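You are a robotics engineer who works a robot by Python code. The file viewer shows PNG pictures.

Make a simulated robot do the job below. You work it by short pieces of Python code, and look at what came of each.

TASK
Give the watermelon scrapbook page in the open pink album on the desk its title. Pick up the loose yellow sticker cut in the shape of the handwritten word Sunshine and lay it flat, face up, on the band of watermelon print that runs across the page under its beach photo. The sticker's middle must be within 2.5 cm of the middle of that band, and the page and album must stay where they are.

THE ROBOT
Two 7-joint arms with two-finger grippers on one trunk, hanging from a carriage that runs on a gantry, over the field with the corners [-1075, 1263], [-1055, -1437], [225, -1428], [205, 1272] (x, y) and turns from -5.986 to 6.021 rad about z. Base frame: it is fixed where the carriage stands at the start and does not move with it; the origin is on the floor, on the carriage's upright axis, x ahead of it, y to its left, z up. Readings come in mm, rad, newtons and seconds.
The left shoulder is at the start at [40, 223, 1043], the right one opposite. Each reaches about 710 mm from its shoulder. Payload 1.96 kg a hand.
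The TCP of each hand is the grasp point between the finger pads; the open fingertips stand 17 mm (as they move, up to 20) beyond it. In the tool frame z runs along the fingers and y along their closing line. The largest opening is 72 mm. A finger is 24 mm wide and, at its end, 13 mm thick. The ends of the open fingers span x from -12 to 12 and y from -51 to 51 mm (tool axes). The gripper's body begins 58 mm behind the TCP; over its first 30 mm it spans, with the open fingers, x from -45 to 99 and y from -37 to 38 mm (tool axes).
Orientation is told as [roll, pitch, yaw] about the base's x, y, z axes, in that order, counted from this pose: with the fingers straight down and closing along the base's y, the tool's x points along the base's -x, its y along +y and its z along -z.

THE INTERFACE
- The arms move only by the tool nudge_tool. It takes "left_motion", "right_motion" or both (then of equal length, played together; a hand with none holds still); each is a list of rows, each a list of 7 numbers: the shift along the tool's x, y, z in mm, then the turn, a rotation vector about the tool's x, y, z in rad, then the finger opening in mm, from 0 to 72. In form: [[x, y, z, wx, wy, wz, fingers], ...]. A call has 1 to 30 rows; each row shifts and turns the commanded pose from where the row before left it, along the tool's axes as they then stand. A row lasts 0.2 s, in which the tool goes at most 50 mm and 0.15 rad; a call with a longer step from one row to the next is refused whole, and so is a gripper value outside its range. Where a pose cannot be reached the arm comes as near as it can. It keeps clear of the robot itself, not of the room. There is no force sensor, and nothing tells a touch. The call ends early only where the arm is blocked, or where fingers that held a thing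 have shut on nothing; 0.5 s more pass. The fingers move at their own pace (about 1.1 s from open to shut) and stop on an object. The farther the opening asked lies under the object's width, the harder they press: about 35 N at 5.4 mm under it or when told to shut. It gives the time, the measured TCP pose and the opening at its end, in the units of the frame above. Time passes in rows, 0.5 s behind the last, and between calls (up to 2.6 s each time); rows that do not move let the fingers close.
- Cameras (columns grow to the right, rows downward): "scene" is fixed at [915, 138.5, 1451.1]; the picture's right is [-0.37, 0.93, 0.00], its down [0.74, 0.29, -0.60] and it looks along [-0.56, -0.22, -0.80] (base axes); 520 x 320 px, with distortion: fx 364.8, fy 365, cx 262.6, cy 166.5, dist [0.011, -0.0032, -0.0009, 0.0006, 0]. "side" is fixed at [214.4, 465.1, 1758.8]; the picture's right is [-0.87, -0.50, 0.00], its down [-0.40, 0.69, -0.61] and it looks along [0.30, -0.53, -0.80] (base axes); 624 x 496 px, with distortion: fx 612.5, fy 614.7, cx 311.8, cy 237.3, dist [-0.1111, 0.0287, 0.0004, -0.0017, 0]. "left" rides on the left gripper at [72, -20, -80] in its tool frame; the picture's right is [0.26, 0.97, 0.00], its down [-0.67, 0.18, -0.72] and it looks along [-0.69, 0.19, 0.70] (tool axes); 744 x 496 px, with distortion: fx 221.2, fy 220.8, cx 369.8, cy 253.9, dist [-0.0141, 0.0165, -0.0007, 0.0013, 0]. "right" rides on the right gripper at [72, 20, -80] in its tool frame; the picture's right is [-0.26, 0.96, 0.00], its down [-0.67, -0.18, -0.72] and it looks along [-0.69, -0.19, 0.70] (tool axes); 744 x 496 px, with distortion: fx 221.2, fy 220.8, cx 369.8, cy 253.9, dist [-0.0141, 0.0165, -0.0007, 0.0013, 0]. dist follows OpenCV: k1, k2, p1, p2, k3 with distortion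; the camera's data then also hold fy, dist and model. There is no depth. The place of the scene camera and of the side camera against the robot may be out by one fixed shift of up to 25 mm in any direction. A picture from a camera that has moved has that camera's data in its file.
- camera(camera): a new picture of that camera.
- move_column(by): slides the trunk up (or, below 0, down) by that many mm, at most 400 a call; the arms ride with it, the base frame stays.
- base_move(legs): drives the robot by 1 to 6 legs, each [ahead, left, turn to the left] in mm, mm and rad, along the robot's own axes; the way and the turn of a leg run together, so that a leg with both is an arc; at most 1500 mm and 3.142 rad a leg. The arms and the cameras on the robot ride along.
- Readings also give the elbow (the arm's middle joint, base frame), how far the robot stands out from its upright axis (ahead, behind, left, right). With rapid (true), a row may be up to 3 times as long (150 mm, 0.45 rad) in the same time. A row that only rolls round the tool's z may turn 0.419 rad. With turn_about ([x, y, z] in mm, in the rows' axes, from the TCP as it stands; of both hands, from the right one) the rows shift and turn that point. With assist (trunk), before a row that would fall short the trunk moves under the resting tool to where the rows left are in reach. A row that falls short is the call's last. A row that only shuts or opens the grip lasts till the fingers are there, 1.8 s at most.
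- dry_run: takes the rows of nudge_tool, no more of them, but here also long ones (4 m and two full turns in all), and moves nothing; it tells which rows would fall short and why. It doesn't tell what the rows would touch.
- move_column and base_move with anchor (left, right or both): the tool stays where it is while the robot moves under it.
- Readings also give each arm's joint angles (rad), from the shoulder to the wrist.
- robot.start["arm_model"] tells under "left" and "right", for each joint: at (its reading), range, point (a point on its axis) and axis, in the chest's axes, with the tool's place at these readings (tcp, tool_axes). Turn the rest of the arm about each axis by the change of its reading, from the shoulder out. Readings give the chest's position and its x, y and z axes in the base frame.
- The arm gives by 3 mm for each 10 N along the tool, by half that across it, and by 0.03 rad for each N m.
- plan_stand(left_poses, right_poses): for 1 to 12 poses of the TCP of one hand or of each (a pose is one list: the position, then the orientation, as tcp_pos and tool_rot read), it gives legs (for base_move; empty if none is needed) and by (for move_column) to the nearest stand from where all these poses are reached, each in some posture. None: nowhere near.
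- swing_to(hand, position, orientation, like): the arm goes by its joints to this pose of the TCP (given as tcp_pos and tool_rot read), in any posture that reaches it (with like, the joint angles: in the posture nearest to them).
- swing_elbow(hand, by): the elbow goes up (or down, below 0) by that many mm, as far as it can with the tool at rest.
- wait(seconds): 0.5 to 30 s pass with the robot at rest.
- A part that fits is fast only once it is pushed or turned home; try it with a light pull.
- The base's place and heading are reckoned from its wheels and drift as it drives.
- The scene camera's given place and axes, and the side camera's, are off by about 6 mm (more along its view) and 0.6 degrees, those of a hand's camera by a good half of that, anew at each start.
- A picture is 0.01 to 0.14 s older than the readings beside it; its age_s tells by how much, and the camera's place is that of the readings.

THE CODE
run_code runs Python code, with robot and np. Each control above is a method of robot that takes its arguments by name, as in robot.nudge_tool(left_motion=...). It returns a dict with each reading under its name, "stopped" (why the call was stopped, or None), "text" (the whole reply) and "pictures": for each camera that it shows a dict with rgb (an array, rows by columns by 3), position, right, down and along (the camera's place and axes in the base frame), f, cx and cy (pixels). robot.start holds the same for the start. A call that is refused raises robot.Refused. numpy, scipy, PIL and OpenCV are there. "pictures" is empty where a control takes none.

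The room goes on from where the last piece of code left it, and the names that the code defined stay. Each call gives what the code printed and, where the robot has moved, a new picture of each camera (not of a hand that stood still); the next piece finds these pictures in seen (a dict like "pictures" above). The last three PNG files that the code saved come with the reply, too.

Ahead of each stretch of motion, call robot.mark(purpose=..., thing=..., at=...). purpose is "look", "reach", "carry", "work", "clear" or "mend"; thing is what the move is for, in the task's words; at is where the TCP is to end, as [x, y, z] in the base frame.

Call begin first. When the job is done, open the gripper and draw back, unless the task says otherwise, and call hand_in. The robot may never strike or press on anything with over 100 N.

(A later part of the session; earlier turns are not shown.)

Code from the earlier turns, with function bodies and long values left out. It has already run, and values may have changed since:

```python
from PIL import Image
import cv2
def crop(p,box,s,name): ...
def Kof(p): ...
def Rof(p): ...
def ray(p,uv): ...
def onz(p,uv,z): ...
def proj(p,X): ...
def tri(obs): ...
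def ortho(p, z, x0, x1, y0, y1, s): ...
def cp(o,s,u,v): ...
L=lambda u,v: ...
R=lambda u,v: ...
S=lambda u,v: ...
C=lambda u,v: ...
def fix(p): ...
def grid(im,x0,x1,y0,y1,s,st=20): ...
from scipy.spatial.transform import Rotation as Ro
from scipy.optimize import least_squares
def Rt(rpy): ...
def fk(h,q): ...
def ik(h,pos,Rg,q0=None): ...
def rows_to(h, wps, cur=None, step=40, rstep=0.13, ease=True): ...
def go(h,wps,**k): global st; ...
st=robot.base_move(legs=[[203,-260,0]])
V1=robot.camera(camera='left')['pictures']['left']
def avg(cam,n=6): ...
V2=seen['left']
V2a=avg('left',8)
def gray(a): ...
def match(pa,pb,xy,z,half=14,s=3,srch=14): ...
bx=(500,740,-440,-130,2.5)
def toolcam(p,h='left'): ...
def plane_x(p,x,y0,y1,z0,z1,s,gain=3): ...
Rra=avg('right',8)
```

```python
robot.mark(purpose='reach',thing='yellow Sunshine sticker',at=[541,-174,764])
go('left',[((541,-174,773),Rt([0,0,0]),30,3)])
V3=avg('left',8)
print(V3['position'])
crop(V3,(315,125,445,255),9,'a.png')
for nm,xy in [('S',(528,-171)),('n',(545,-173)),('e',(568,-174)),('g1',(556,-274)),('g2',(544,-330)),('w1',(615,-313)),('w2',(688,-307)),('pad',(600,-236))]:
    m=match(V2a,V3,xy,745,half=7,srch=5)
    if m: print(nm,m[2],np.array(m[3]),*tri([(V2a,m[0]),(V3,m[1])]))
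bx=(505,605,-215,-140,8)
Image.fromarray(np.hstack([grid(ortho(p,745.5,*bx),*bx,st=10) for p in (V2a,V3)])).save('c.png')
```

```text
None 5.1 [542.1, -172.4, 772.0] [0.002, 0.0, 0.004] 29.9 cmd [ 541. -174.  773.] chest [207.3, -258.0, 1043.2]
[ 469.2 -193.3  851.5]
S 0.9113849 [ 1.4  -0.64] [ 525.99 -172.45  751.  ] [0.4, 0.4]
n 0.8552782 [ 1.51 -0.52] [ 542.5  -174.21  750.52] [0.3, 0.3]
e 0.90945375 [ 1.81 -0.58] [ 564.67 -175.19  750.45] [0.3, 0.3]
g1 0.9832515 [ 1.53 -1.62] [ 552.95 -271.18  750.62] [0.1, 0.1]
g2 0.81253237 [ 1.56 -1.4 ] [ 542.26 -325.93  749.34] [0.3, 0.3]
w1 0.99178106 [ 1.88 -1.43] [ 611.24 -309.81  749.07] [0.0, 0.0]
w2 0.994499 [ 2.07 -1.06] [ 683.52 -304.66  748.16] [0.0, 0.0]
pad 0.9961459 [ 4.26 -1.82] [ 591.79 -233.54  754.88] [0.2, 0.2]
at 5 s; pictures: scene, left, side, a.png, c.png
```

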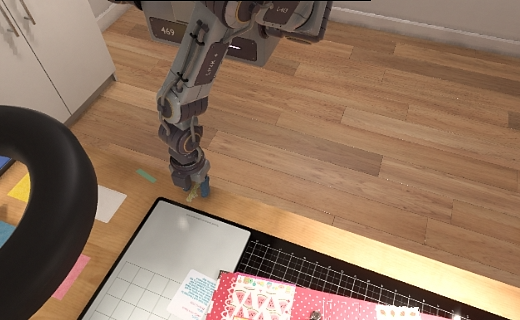

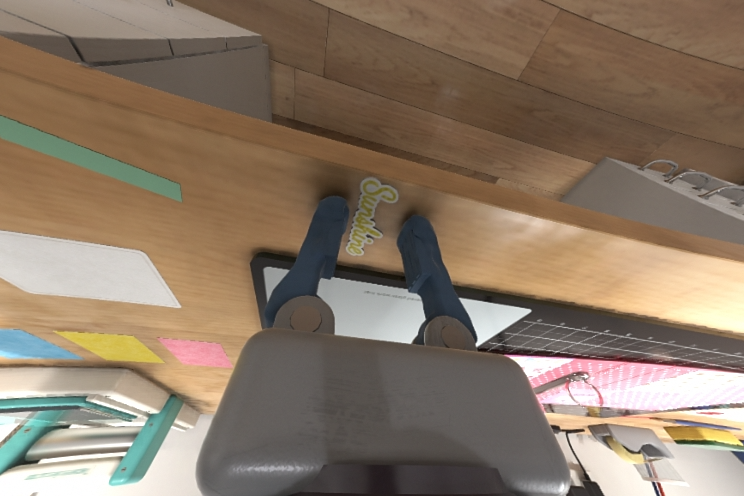

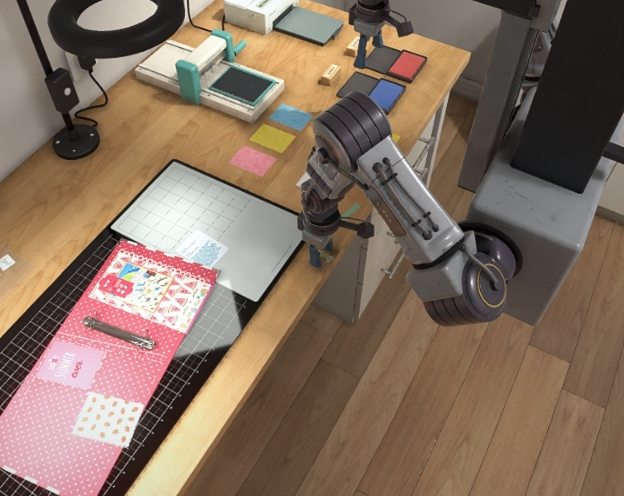

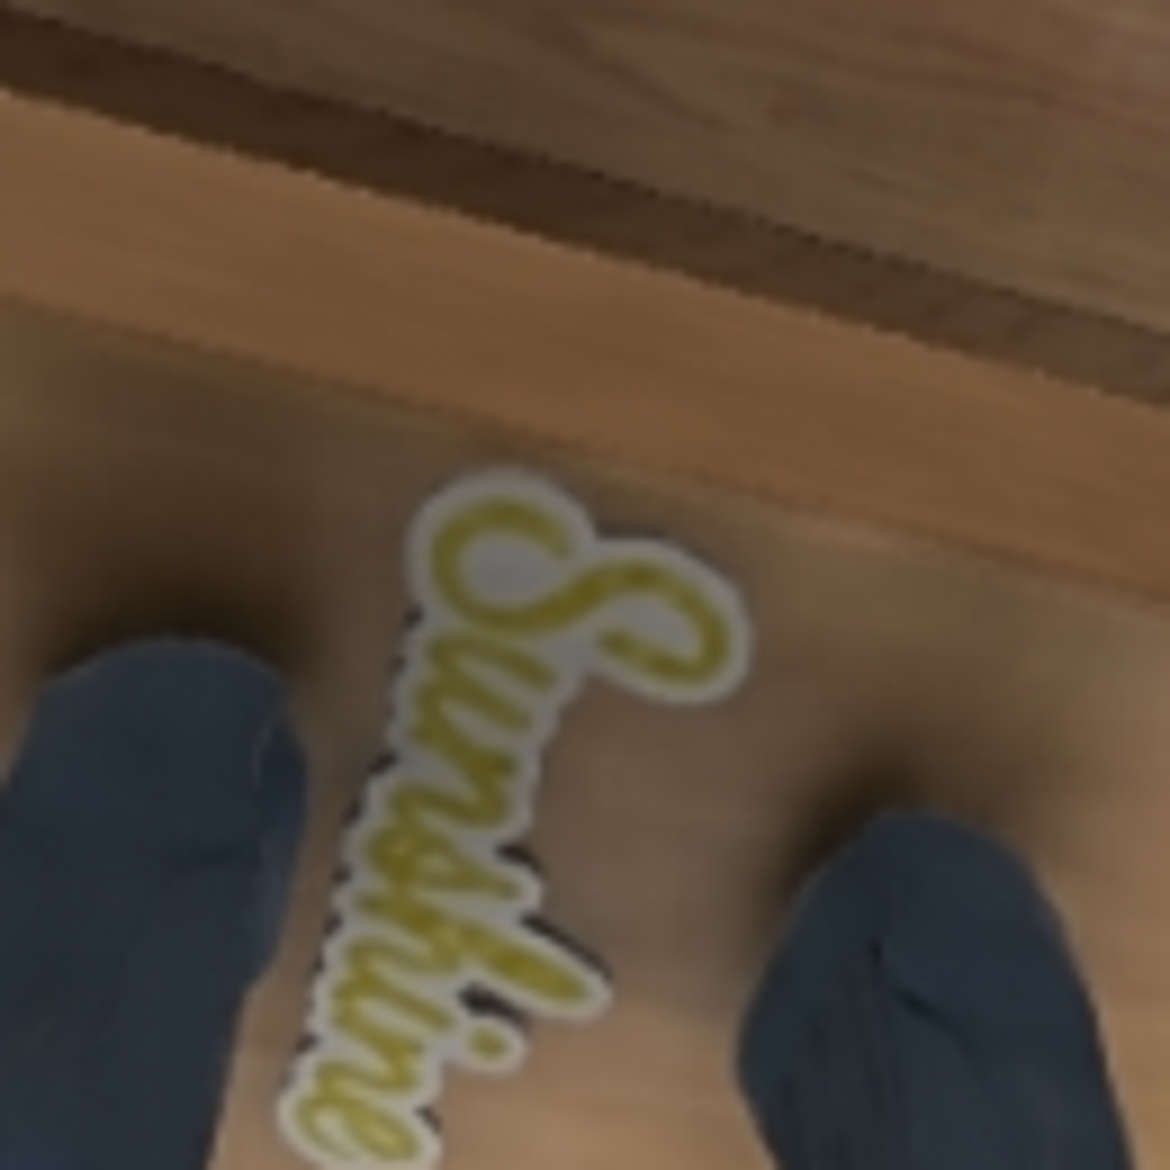

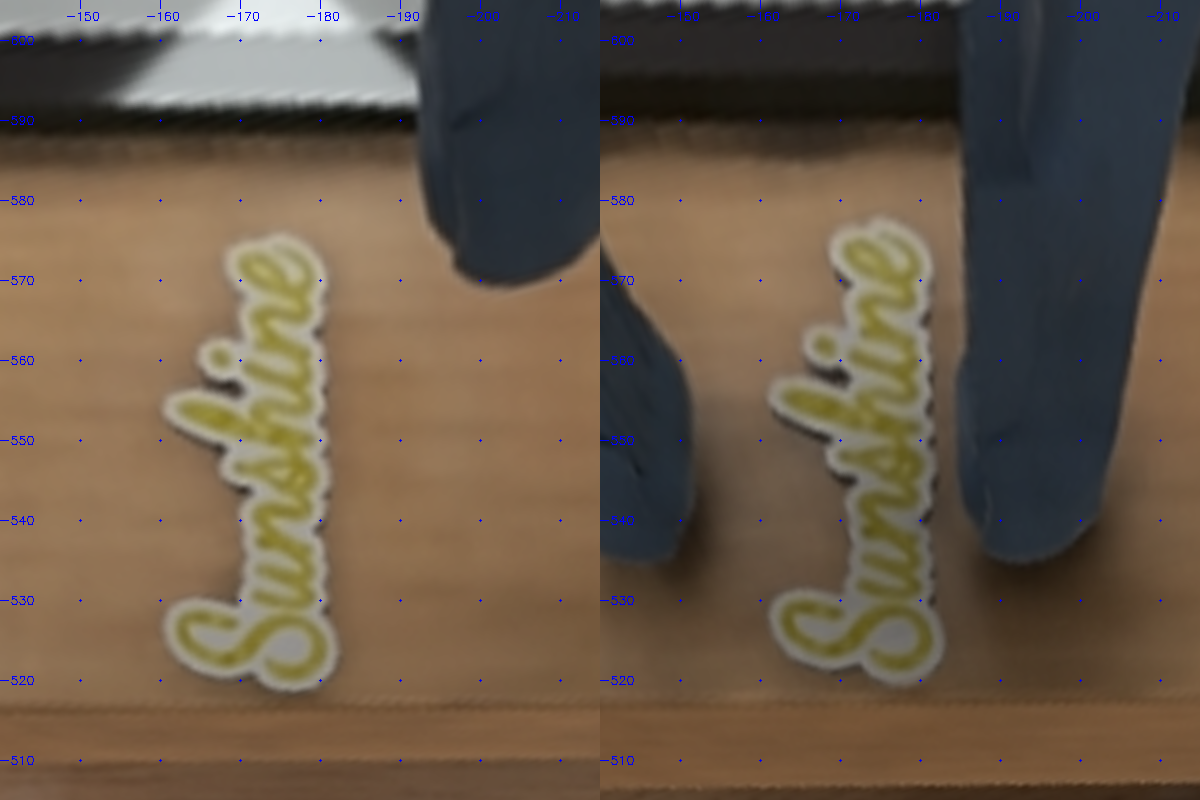

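```python
bx=(515,582,-188,-155,18)
im=ortho(V3,745.5,*bx); Image.fromarray(grid(np.clip(im*1.5,0,255).astype(np.uint8),*bx,st=5)).save('a.png')
FE=[('g1',(556,-274)),('g2',(544,-329)),('w1',(615,-313)),('w2',(688,-309))]
for nm,xy in FE+[('S',(528,-171)),('n',(545,-173)),('e',(568,-174))]:
    m=match(V1,V3,xy,745,half=7,srch=6)
    if m: print(nm,m[2],np.array(m[3]),*tri([(V1,m[0]),(V3,m[1])]))
# profile across side faces
for y in (-165,-166,-167,-168,-170.5):
    xs=np.arange(541,562,0.4)
    uv=proj(V3,np.c_[xs,np.full(xs.size,y),np.full(xs.size,745.5)]).astype(np.float32)
    pr=cv2.remap(np.asarray(V3['rgb'],np.float32),uv[None,:,0],uv[None,:,1],cv2.INTER_CUBIC)[0]
    print(y,pr[:,0].round().astype(int))
```

```text
g1 0.954169 [ 1.14 -2.41] [ 555.03 -273.56  747.91] [0.6, 0.6]
g2 0.81203145 [ 0.8  -1.98] [ 543.46 -328.08  747.11] [0.2, 0.2]
w1 0.99302536 [ 1.34 -2.38] [ 613.99 -312.68  746.85] [0.6, 0.6]
w2 0.99133533 [ 1.87 -2.09] [ 686.97 -308.92  746.42] [0.6, 0.6]
S 0.8625357 [ 1.1  -0.42] [ 528.04 -171.34  746.45] [0.5, 0.5]
n 0.7846411 [ 1.62 -0.48] [ 544.83 -173.4   747.12] [0.5, 0.5]
e 0.82528913 [ 2.16 -0.24] [ 567.5  -174.3   747.61] [0.4, 0.4]
-165 [102 102 102 102 103 104 104 104 105 106 106 106 106 106 105 104 104 102
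 101  99  97  96  96  94  86  73  64  80 110 133 139 132 125 120 118 118
 118 120 129 142 151 150 142 130 121 120 124 124 122 125 129 134 135]
-166 [102 102 102 102 102 102 103 102 102 103 103 103 102 102 101 100  99  99
  98  98  97  97  93  83  66  56  77 116 143 143 134 125 120 120 122 121
 121 125 133 144 148 141 126 109 100  93  94 106 122 140 155 160 160]
-167 [100 100 100 100  99  99  99 100 101 101 101 101 102 101  99  97  95  94
  93  94  95  92  82  59  47  75 121 148 144 136 123 116 116 119 122 123
 122 129 142 150 147 132 105  79  67  78 103 129 148 150 143 132 127]
-168 [ 98  99  99  99  99  98  99  99  99  99  99  98  95  93  93  96  97  97
 101 103 102  87  61  48  64 104 135 147 141 127 116 111 112 115 116 117
 126 136 146 145 126  96  66  51  61  89 123 143 144 139 130 122 117]
-170.5 [ 92  95 100 105 104  98  90  83  68  53  43  58  91 123 131 126 112 102
 101 111 124 133 132 133 135 135 132 126 121 120 123 124 122 125 132 140
 148 143 125  99  79  65  52  54  81 115 143 149 147 146 146 147 149]
at 5 s; pictures: a.png
```

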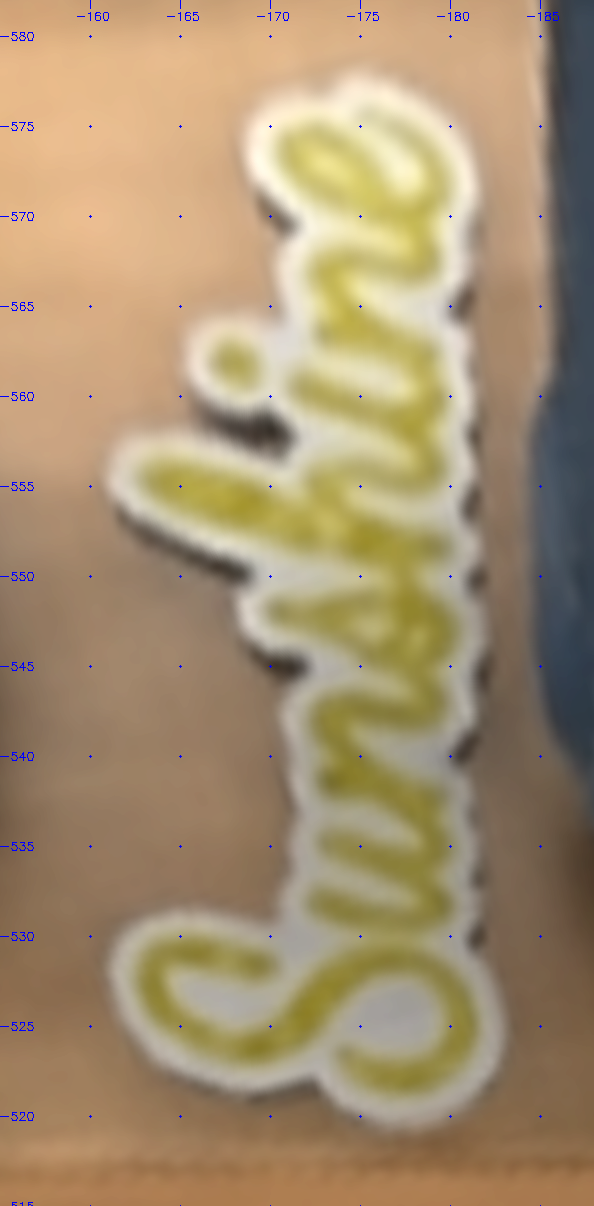

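```python
def g8(p):
    g=gray(np.asarray(p['rgb']).astype(np.uint8));g=np.log(g+8);g=g-cv2.GaussianBlur(g,(0,0),8)
    return np.clip(128+g*150,0,255).astype(np.uint8)
def relpose(pa,pb,z=748,xr=(516,900)):
    A,B=g8(pa),g8(pb)
    mask=np.full(A.shape,255,np.uint8);mask[170:,245:490]=0;mask[320:,185:585]=0
    c=cv2.goodFeaturesToTrack(A,400,0.01,6,mask=mask)[:,0]
    X=np.array([onz(pa,u,z) for u in c]);ok=(X[:,0]>xr[0])&(X[:,0]<xr[1])&(np.abs(X[:,1]-pa['position'][1])<400)
    c,X=c[ok],X[ok]
    init=proj(pb,X).astype(np.float32)
    d,s,e=cv2.calcOpticalFlowPyrLK(A,B,c.astype(np.float32),init.copy(),winSize=(15,15),maxLevel=1,flags=cv2.OPTFLOW_USE_INITIAL_FLOW)
    ok=s[:,0]>0;X,d=X[ok],d[ok];Ra=Rof(pa)
    def mk(v):
        q=dict(pb);q['position']=np.array(pa['position'])+v[:3];M=Ro.from_rotvec(v[3:]/1000).as_matrix()@Ra
        q['right'],q['down'],q['along']=M.T;return q
    r=least_squares(lambda v:(proj(mk(v),X)-d).ravel(),np.r_[np.array(pb['position'])-pa['position'],0,0,0],loss='cauchy',f_scale=0.3)
    return r.x,len(X),float(np.median(np.abs(r.fun))),mk(r.x)
go('left',[((541,-175.5,769),Rt([0,0,0]),22,2)])
V4=avg('left',6)
rp=relpose(V3,V4);print(rp[:3],V4['position']);V4r=rp[3]
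crop(V4,(305,160,445,280),9,'a.png')
bx=(505,605,-215,-140,8)
Image.fromarray(np.hstack([grid(ortho(p,748,*bx),*bx,st=10) for p in (V3,V4r)])).save('c.png')
```

```text
None 5.8 [540.7, -173.7, 769.8] [0.001, 0.0, 0.004] 22.0 cmd [ 541.  -175.5  769. ] chest [207.2, -257.8, 1043.4]
(array([-0.64, -1.34, -1.99, -1.17,  1.15, -0.62]), 79, 0.2614501781989276) [ 468.9 -195.1  850.4]
at 6 s; pictures: scene, left, side, a.png, c.png
```

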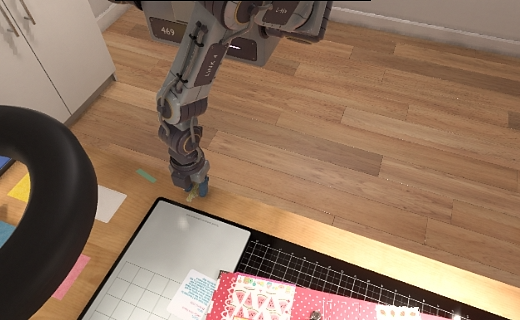

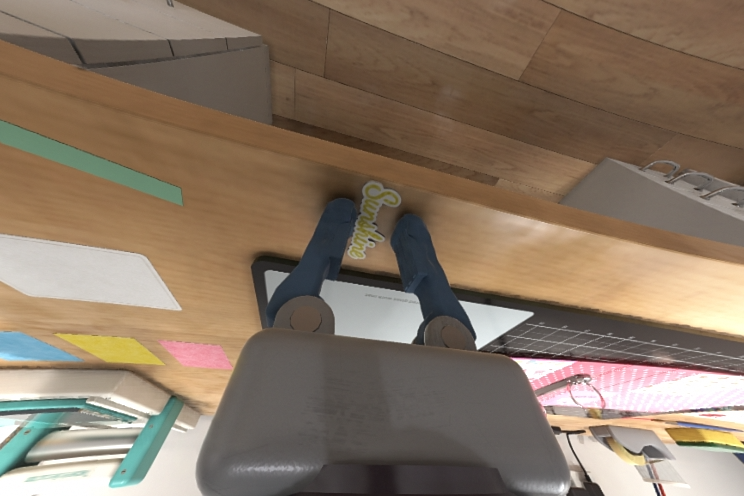

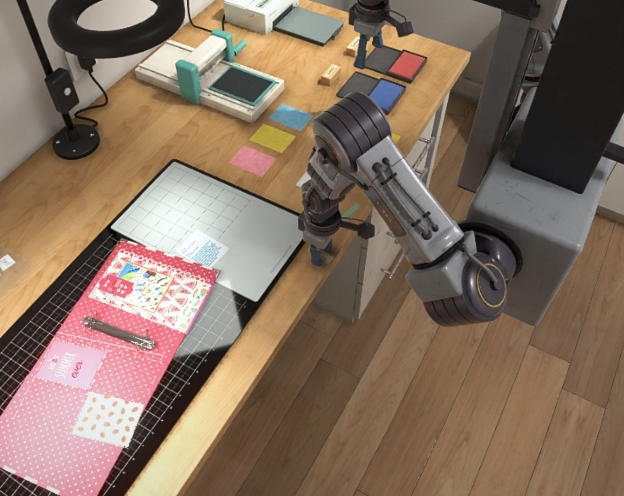

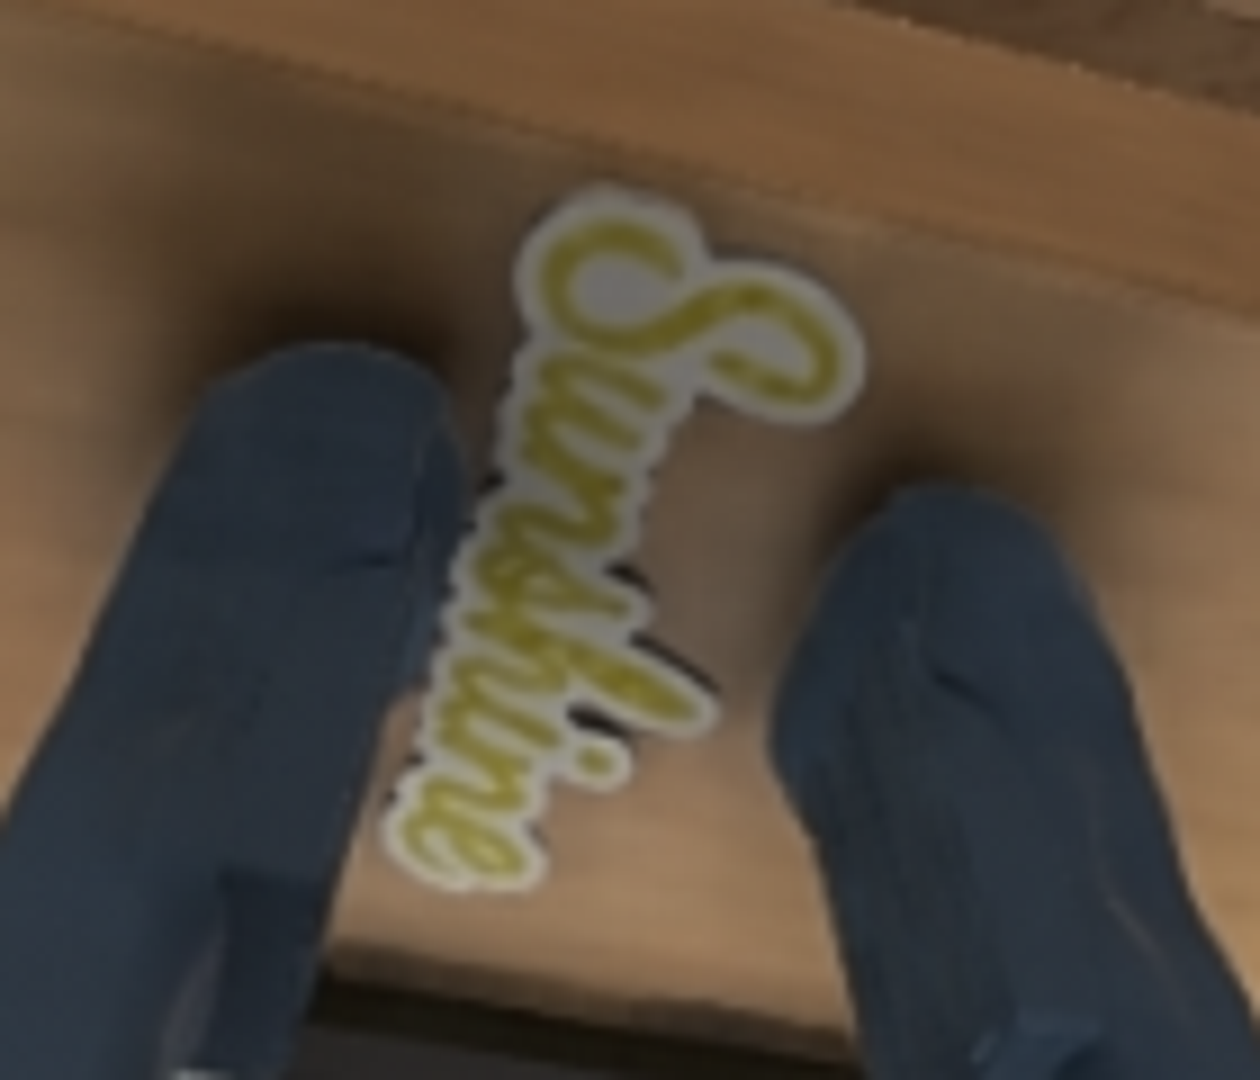

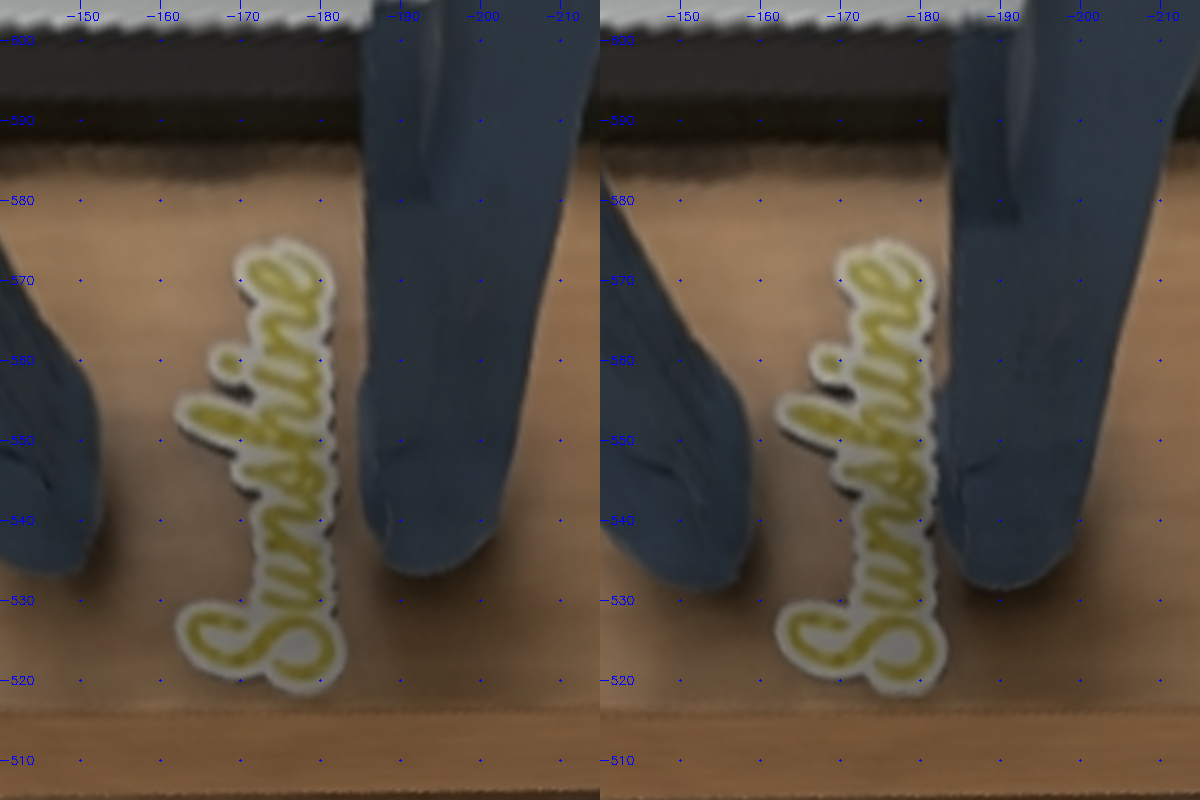

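```python
robot.mark(purpose='reach',thing='yellow Sunshine sticker',at=[541,-175,769])
go('left',[((541,-175.5,768.7),Rt([0,0,0]),17,1),((541,-175.5,768.5),Rt([0,0,0]),12.5,2)])
V5=avg('left',6)
rp=relpose(V3,V5,z=749);print(rp[:3],V5['position']);V5r=rp[3]
crop(V5,(305,160,445,280),9,'a.png')
bx=(505,605,-215,-140,8)
Image.fromarray(np.hstack([grid(ortho(p,750,*bx),*bx,st=10) for p in (V4r,V5r)])).save('c.png')
```

```text
None 8.1 [542.1, -172.1, 770.4] [0.003, -0.001, -0.004] 23.2 cmd [ 541.  -175.5  768.5] chest [208.1, -257.2, 1042.4]
(array([-0.52,  0.51, -2.14,  0.15, -1.7 , -7.23]), 82, 0.16782048607137767) [ 469.9 -193.5  849.3]
at 8 s; pictures: scene, side, a.png, c.png
```

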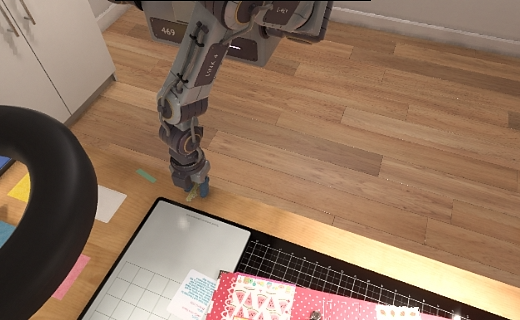

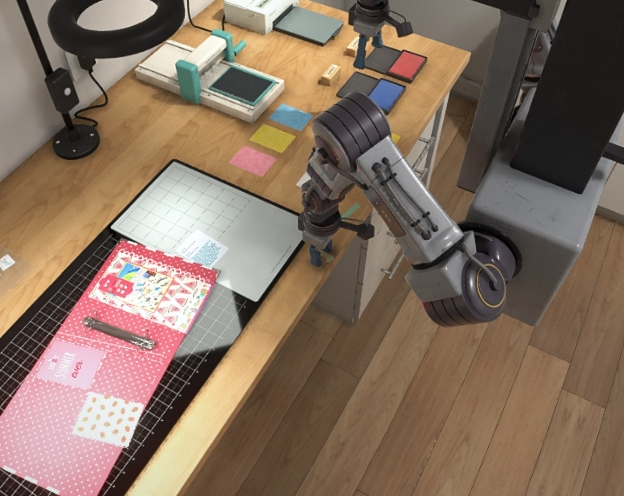

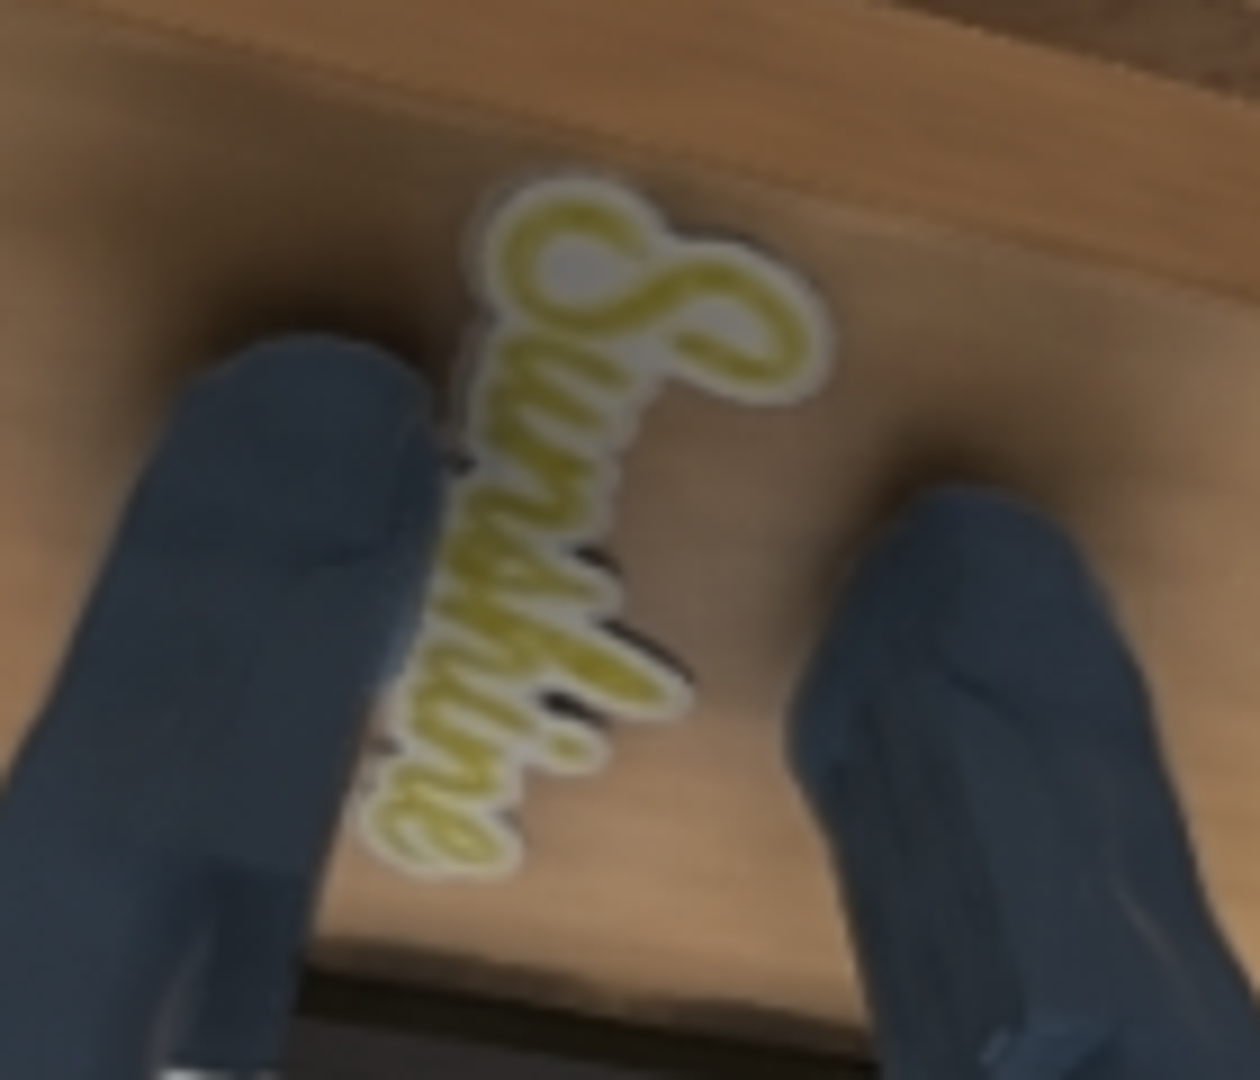

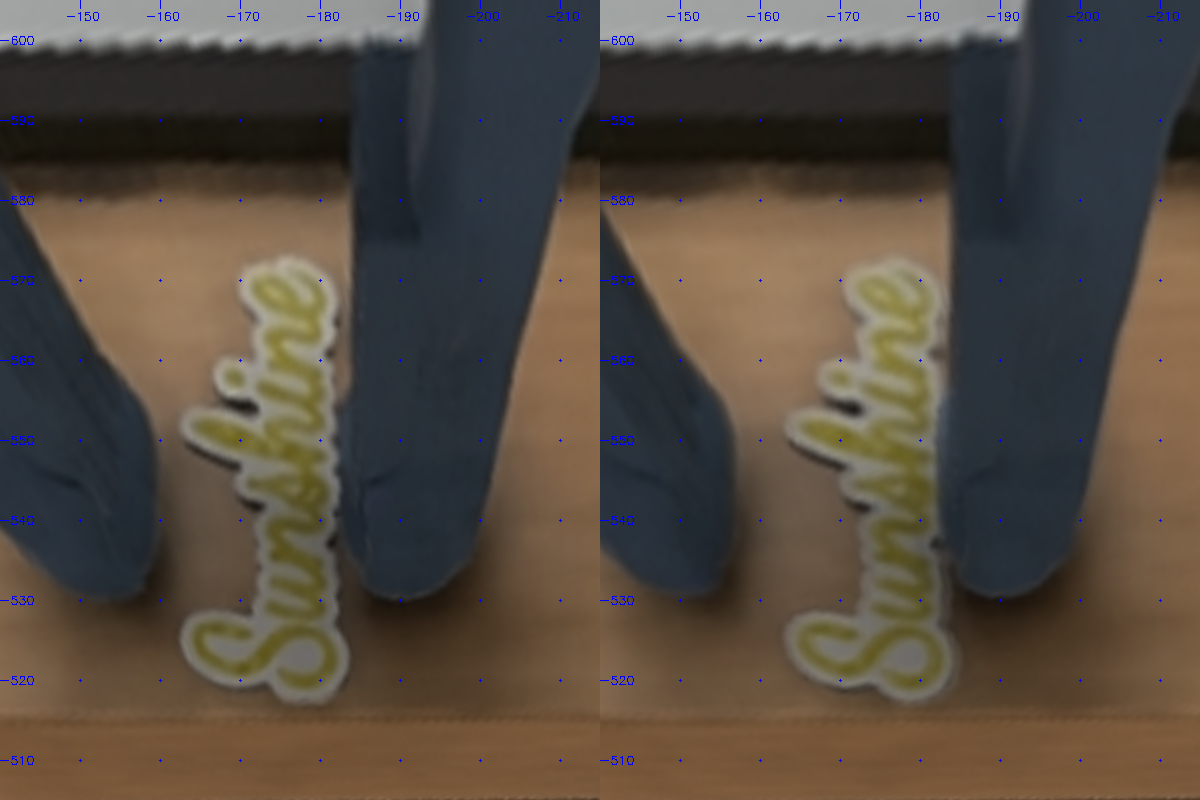

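```python
print(st['text'])
ims=[]
for i in range(4):
    r=robot.camera(camera='left');print({k:v for k,v in r.items() if k in('time_s','left_tcp_pos','left_grip_width','left_tool_rot')})
    ims.append(np.asarray(r['pictures']['left']['rgb'])[160:280,305:445])
print(r['text'])
Image.fromarray(np.vstack([np.hstack(ims[:2]),np.hstack(ims[2:])]).astype(np.uint8)).resize((1400,1200),Image.BICUBIC).save('a.png')
```

```text
time_s: 8.1
left_tcp_pos: [542.1, -172.1, 770.4]
left_tool_rot: [0.003, -0.001, -0.004]
left_grip_width: 23.2
left_joint angles: [2.274, -0.173, 0.45, 1.967, 0.248, -0.307, 0.339]
left_elbow: [453.4, -93.9, 1190.0]
right_tcp_pos: [639.5, -545.8, 973.1]
right_tool_rot: [0.001, 0.001, 0.005]
right_grip_width: 72.3
right_joint angles: [2.662, 0.091, -0.127, 1.613, 0.042, -1.042, -0.192]
right_elbow: [392.5, -505.7, 1261.6]
left joints allow a turn about the tool's z of: [1.571, -2.967]
trunk travel left (down, up): [-446.0, 394.0]
robot x, y, heading: [208.8, -259.5, 0.01]
stands out: [476.0, 94.0, 283.0, 340.0]
chest position: [208.1, -257.2, 1042.4]
chest axes: [[1.0, 0.0046, 0.0002], [-0.0046, 1.0, 0.001], [-0.0002, -0.001, 1.0]]
{}
{}
{}
{}
taken
at 8 s; pictures: a.png
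```

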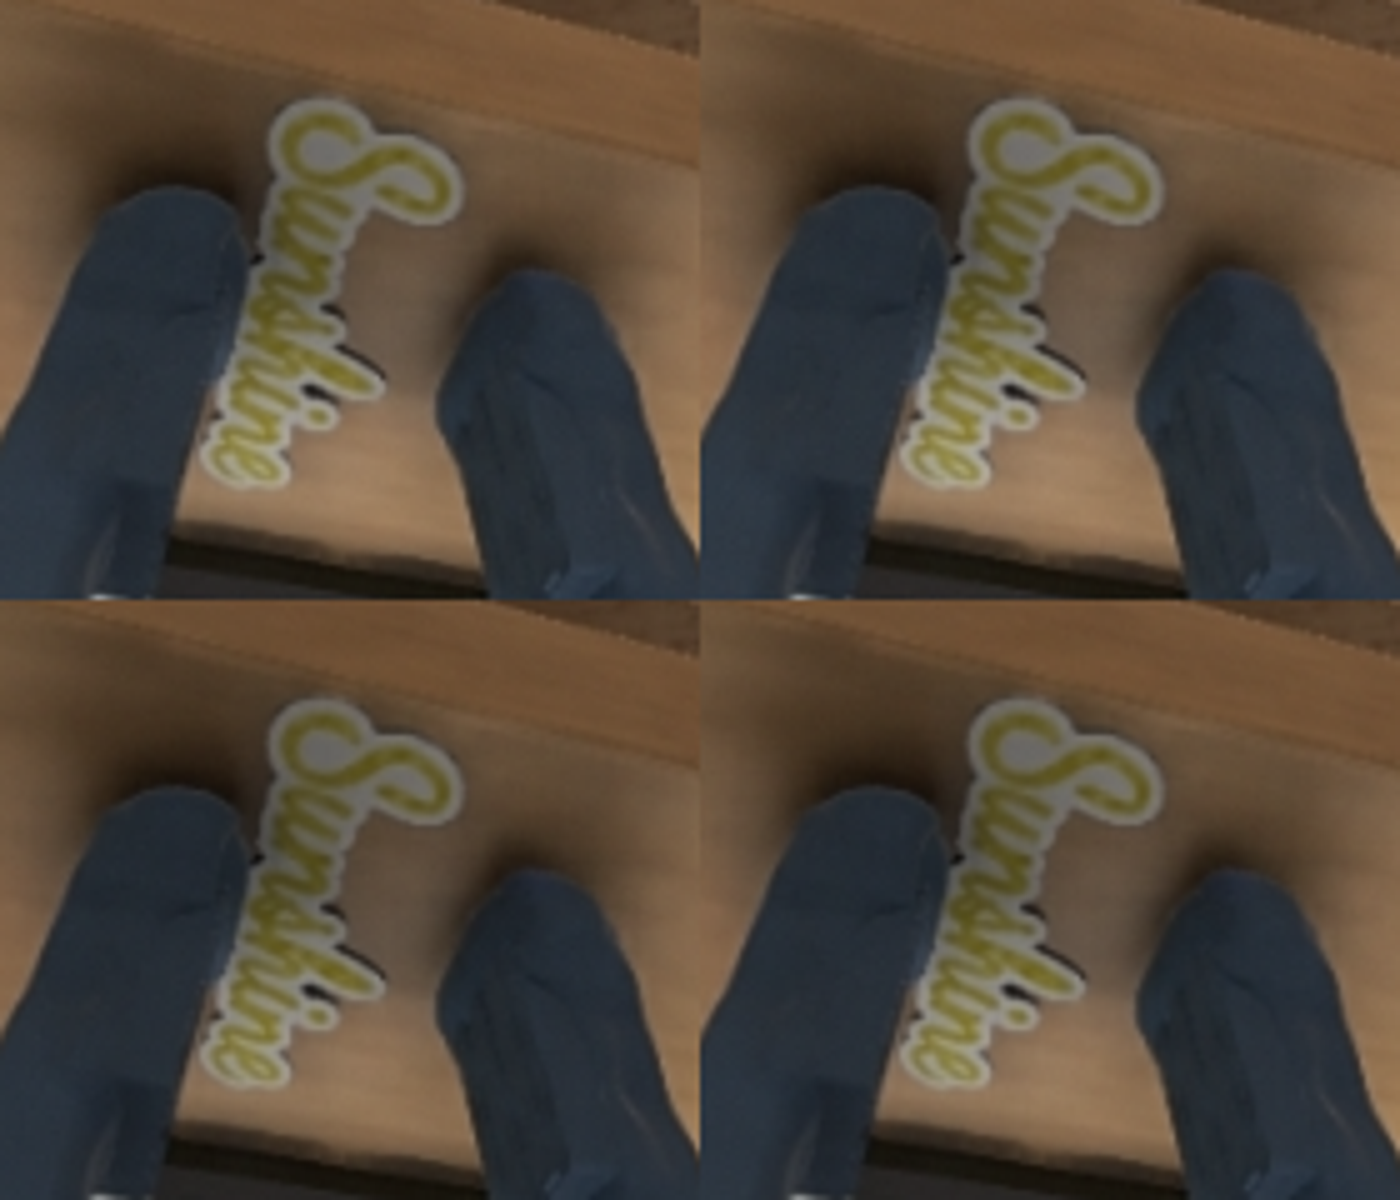

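```python
st=robot.wait(seconds=0.5);print(st['text'])
V6=robot.camera(camera='left')['pictures']['left']
rp=relpose(V3,V6,z=749);print(rp[:3],V6['position']);V6r=rp[3]
crop(V6,(305,160,445,280),9,'a.png')
bx=(505,605,-215,-140,8)
Image.fromarray(np.hstack([grid(ortho(p,750,*bx),*bx,st=10) for p in (V4r,V6r)])).save('c.png')
```

```text
time_s: 8.8
left_tcp_pos: [541.8, -177.2, 768.3]
left_tool_rot: [-0.001, -0.001, 0.002]
left_grip_width: 14.5
left_joint angles: [2.271, -0.176, 0.454, 1.963, 0.248, -0.307, 0.349]
left_elbow: [458.0, -95.3, 1186.1]
right_tcp_pos: [640.5, -546.0, 973.7]
right_tool_rot: [-0.001, 0.001, 0.003]
right_grip_width: 72.3
right_joint angles: [2.662, 0.091, -0.127, 1.611, 0.042, -1.042, -0.192]
right_elbow: [392.2, -507.3, 1259.3]
trunk travel left (down, up): [-446.0, 394.0]
robot x, y, heading: [208.8, -259.6, 0.008]
stands out: [476.0, 94.0, 282.0, 341.0]
chest position: [207.8, -259.0, 1042.8]
chest axes: [[1.0, 0.0043, 0.0002], [-0.0043, 1.0, 0.0], [-0.0002, 0.0, 1.0]]
(array([-0.24, -3.47, -3.27, -1.46, -3.04, -1.66]), 83, 0.1985835703528096) [ 469.7 -195.7  848.7]
at 9 s; pictures: scene, left, side, a.png, c.png
```

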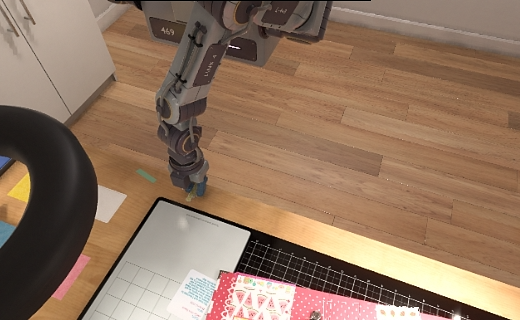

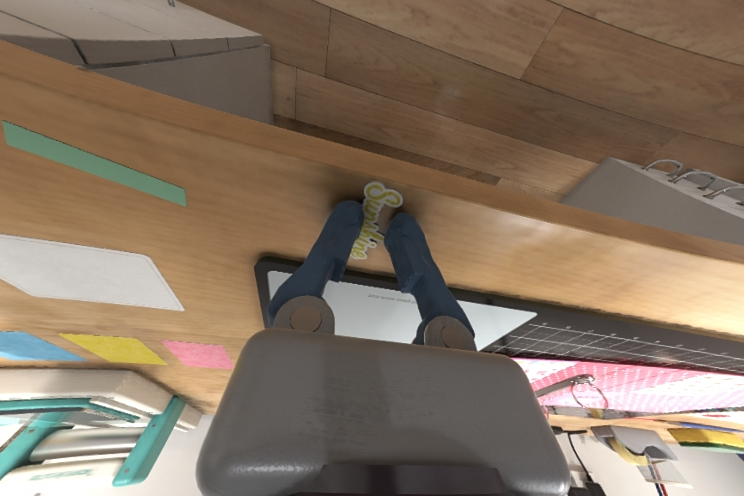

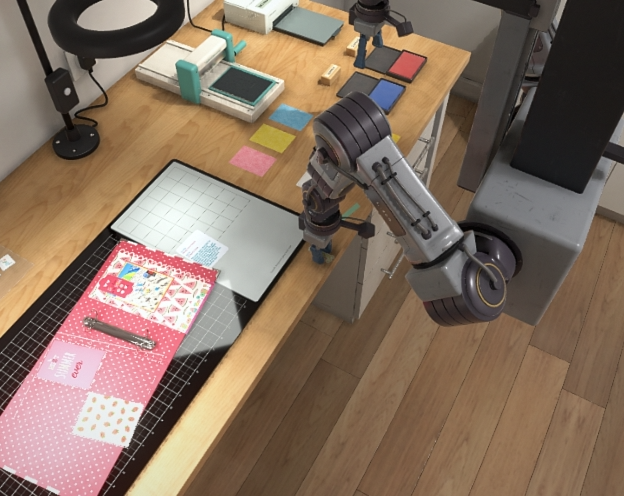

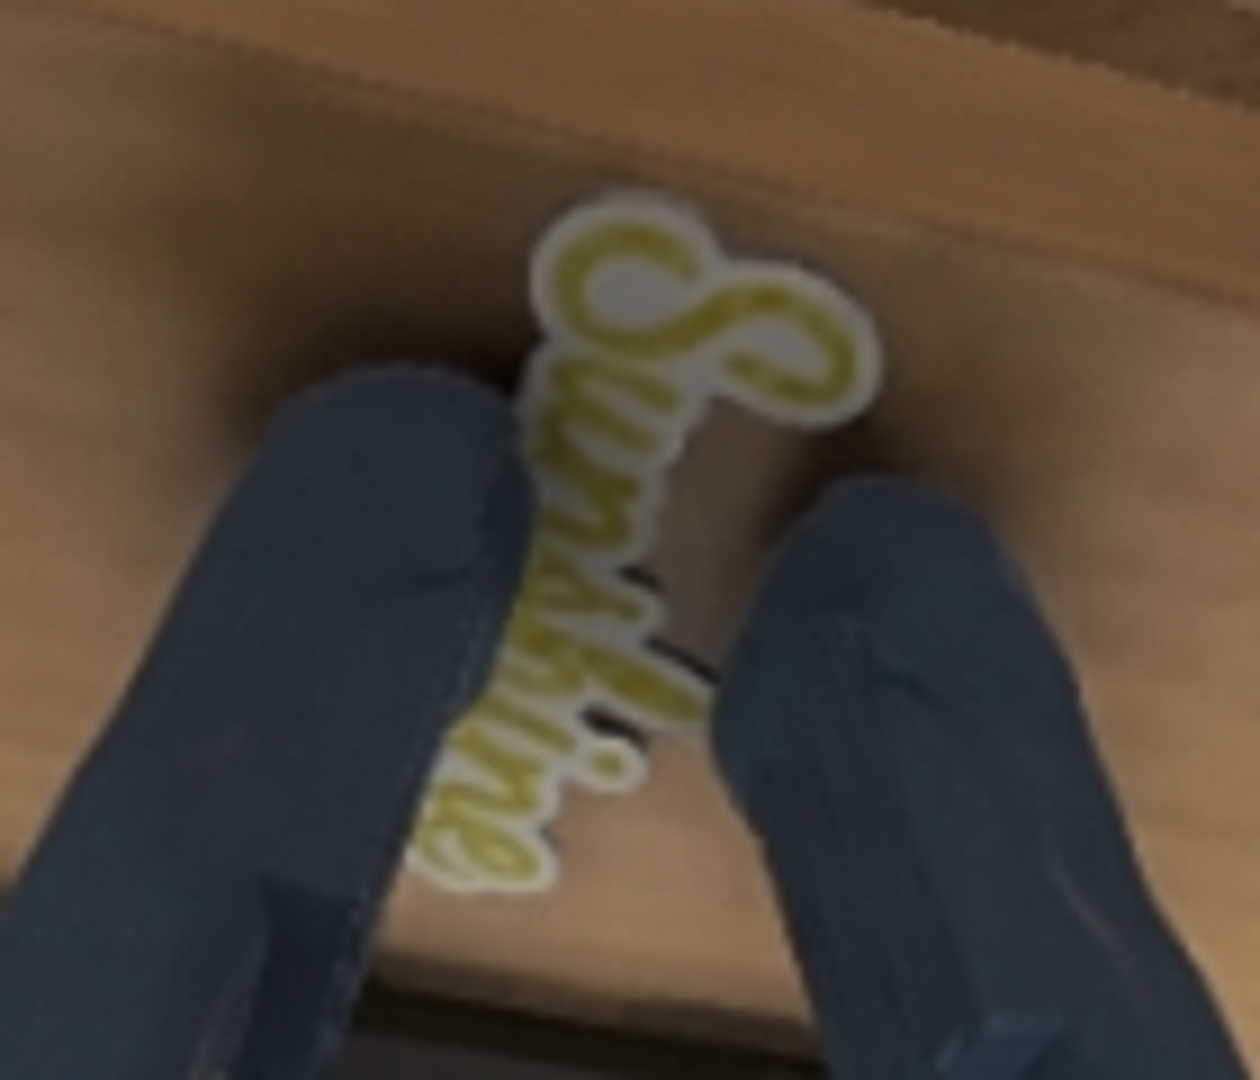

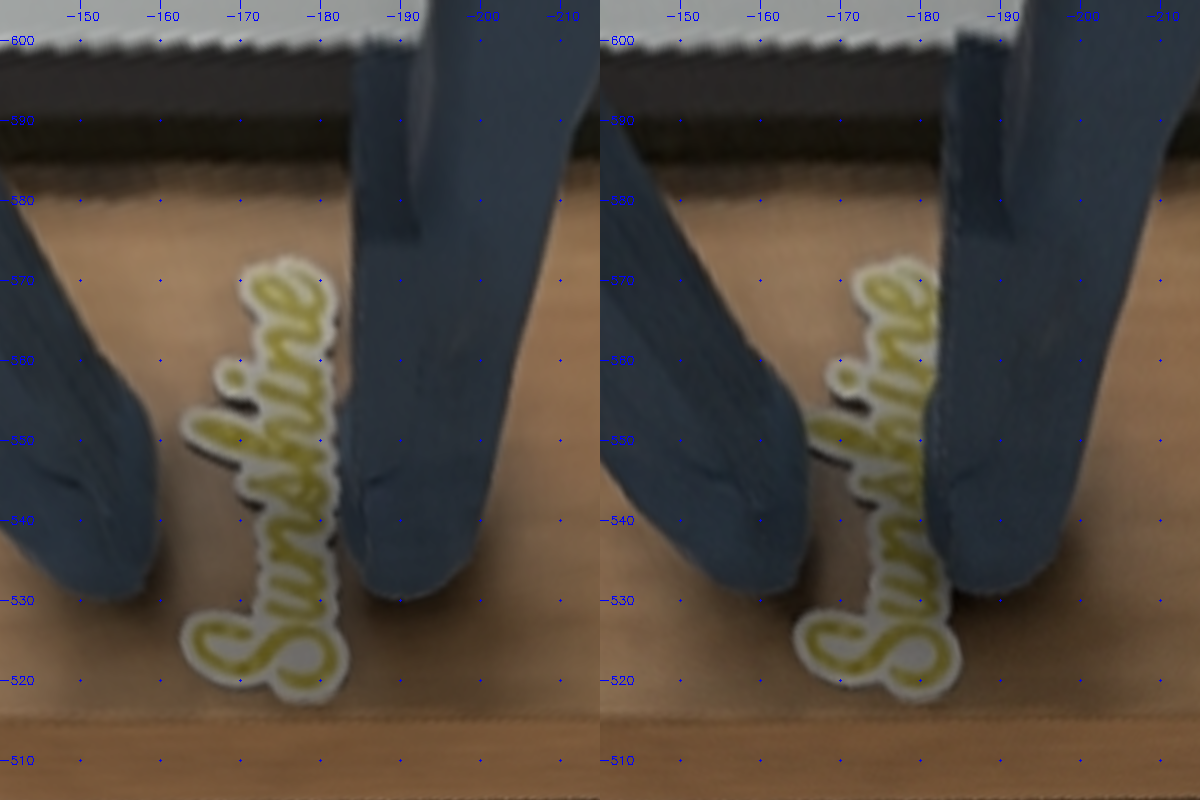

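```python
robot.mark(purpose='carry',thing='yellow Sunshine sticker',at=[731,60,780])
go('left',[((541,-176,771.5),Rt([0,0,0]),12.5,2),((541.5,-176,778),Rt([0,0,0]),12.5,2)])
V7=robot.camera(camera='left')['pictures']['left']
rp=relpose(V3,V7,z=749);print(rp[:3],V7['position']);V7r=rp[3]
crop(V7,(305,160,445,280),9,'a.png')
```

```text
None 10.1 [542.0, -176.5, 776.8] [-0.001, -0.003, 0.0] 14.5 cmd [ 541.5 -176.   778. ] chest [207.5, -259.0, 1042.8]
(array([-0.4 , -2.94,  5.11, -0.91, -3.63, -2.78]), 83, 0.20507933060544303) [ 468.9 -194.8  857.6]
at 10 s; pictures: scene, left, side, a.png
```

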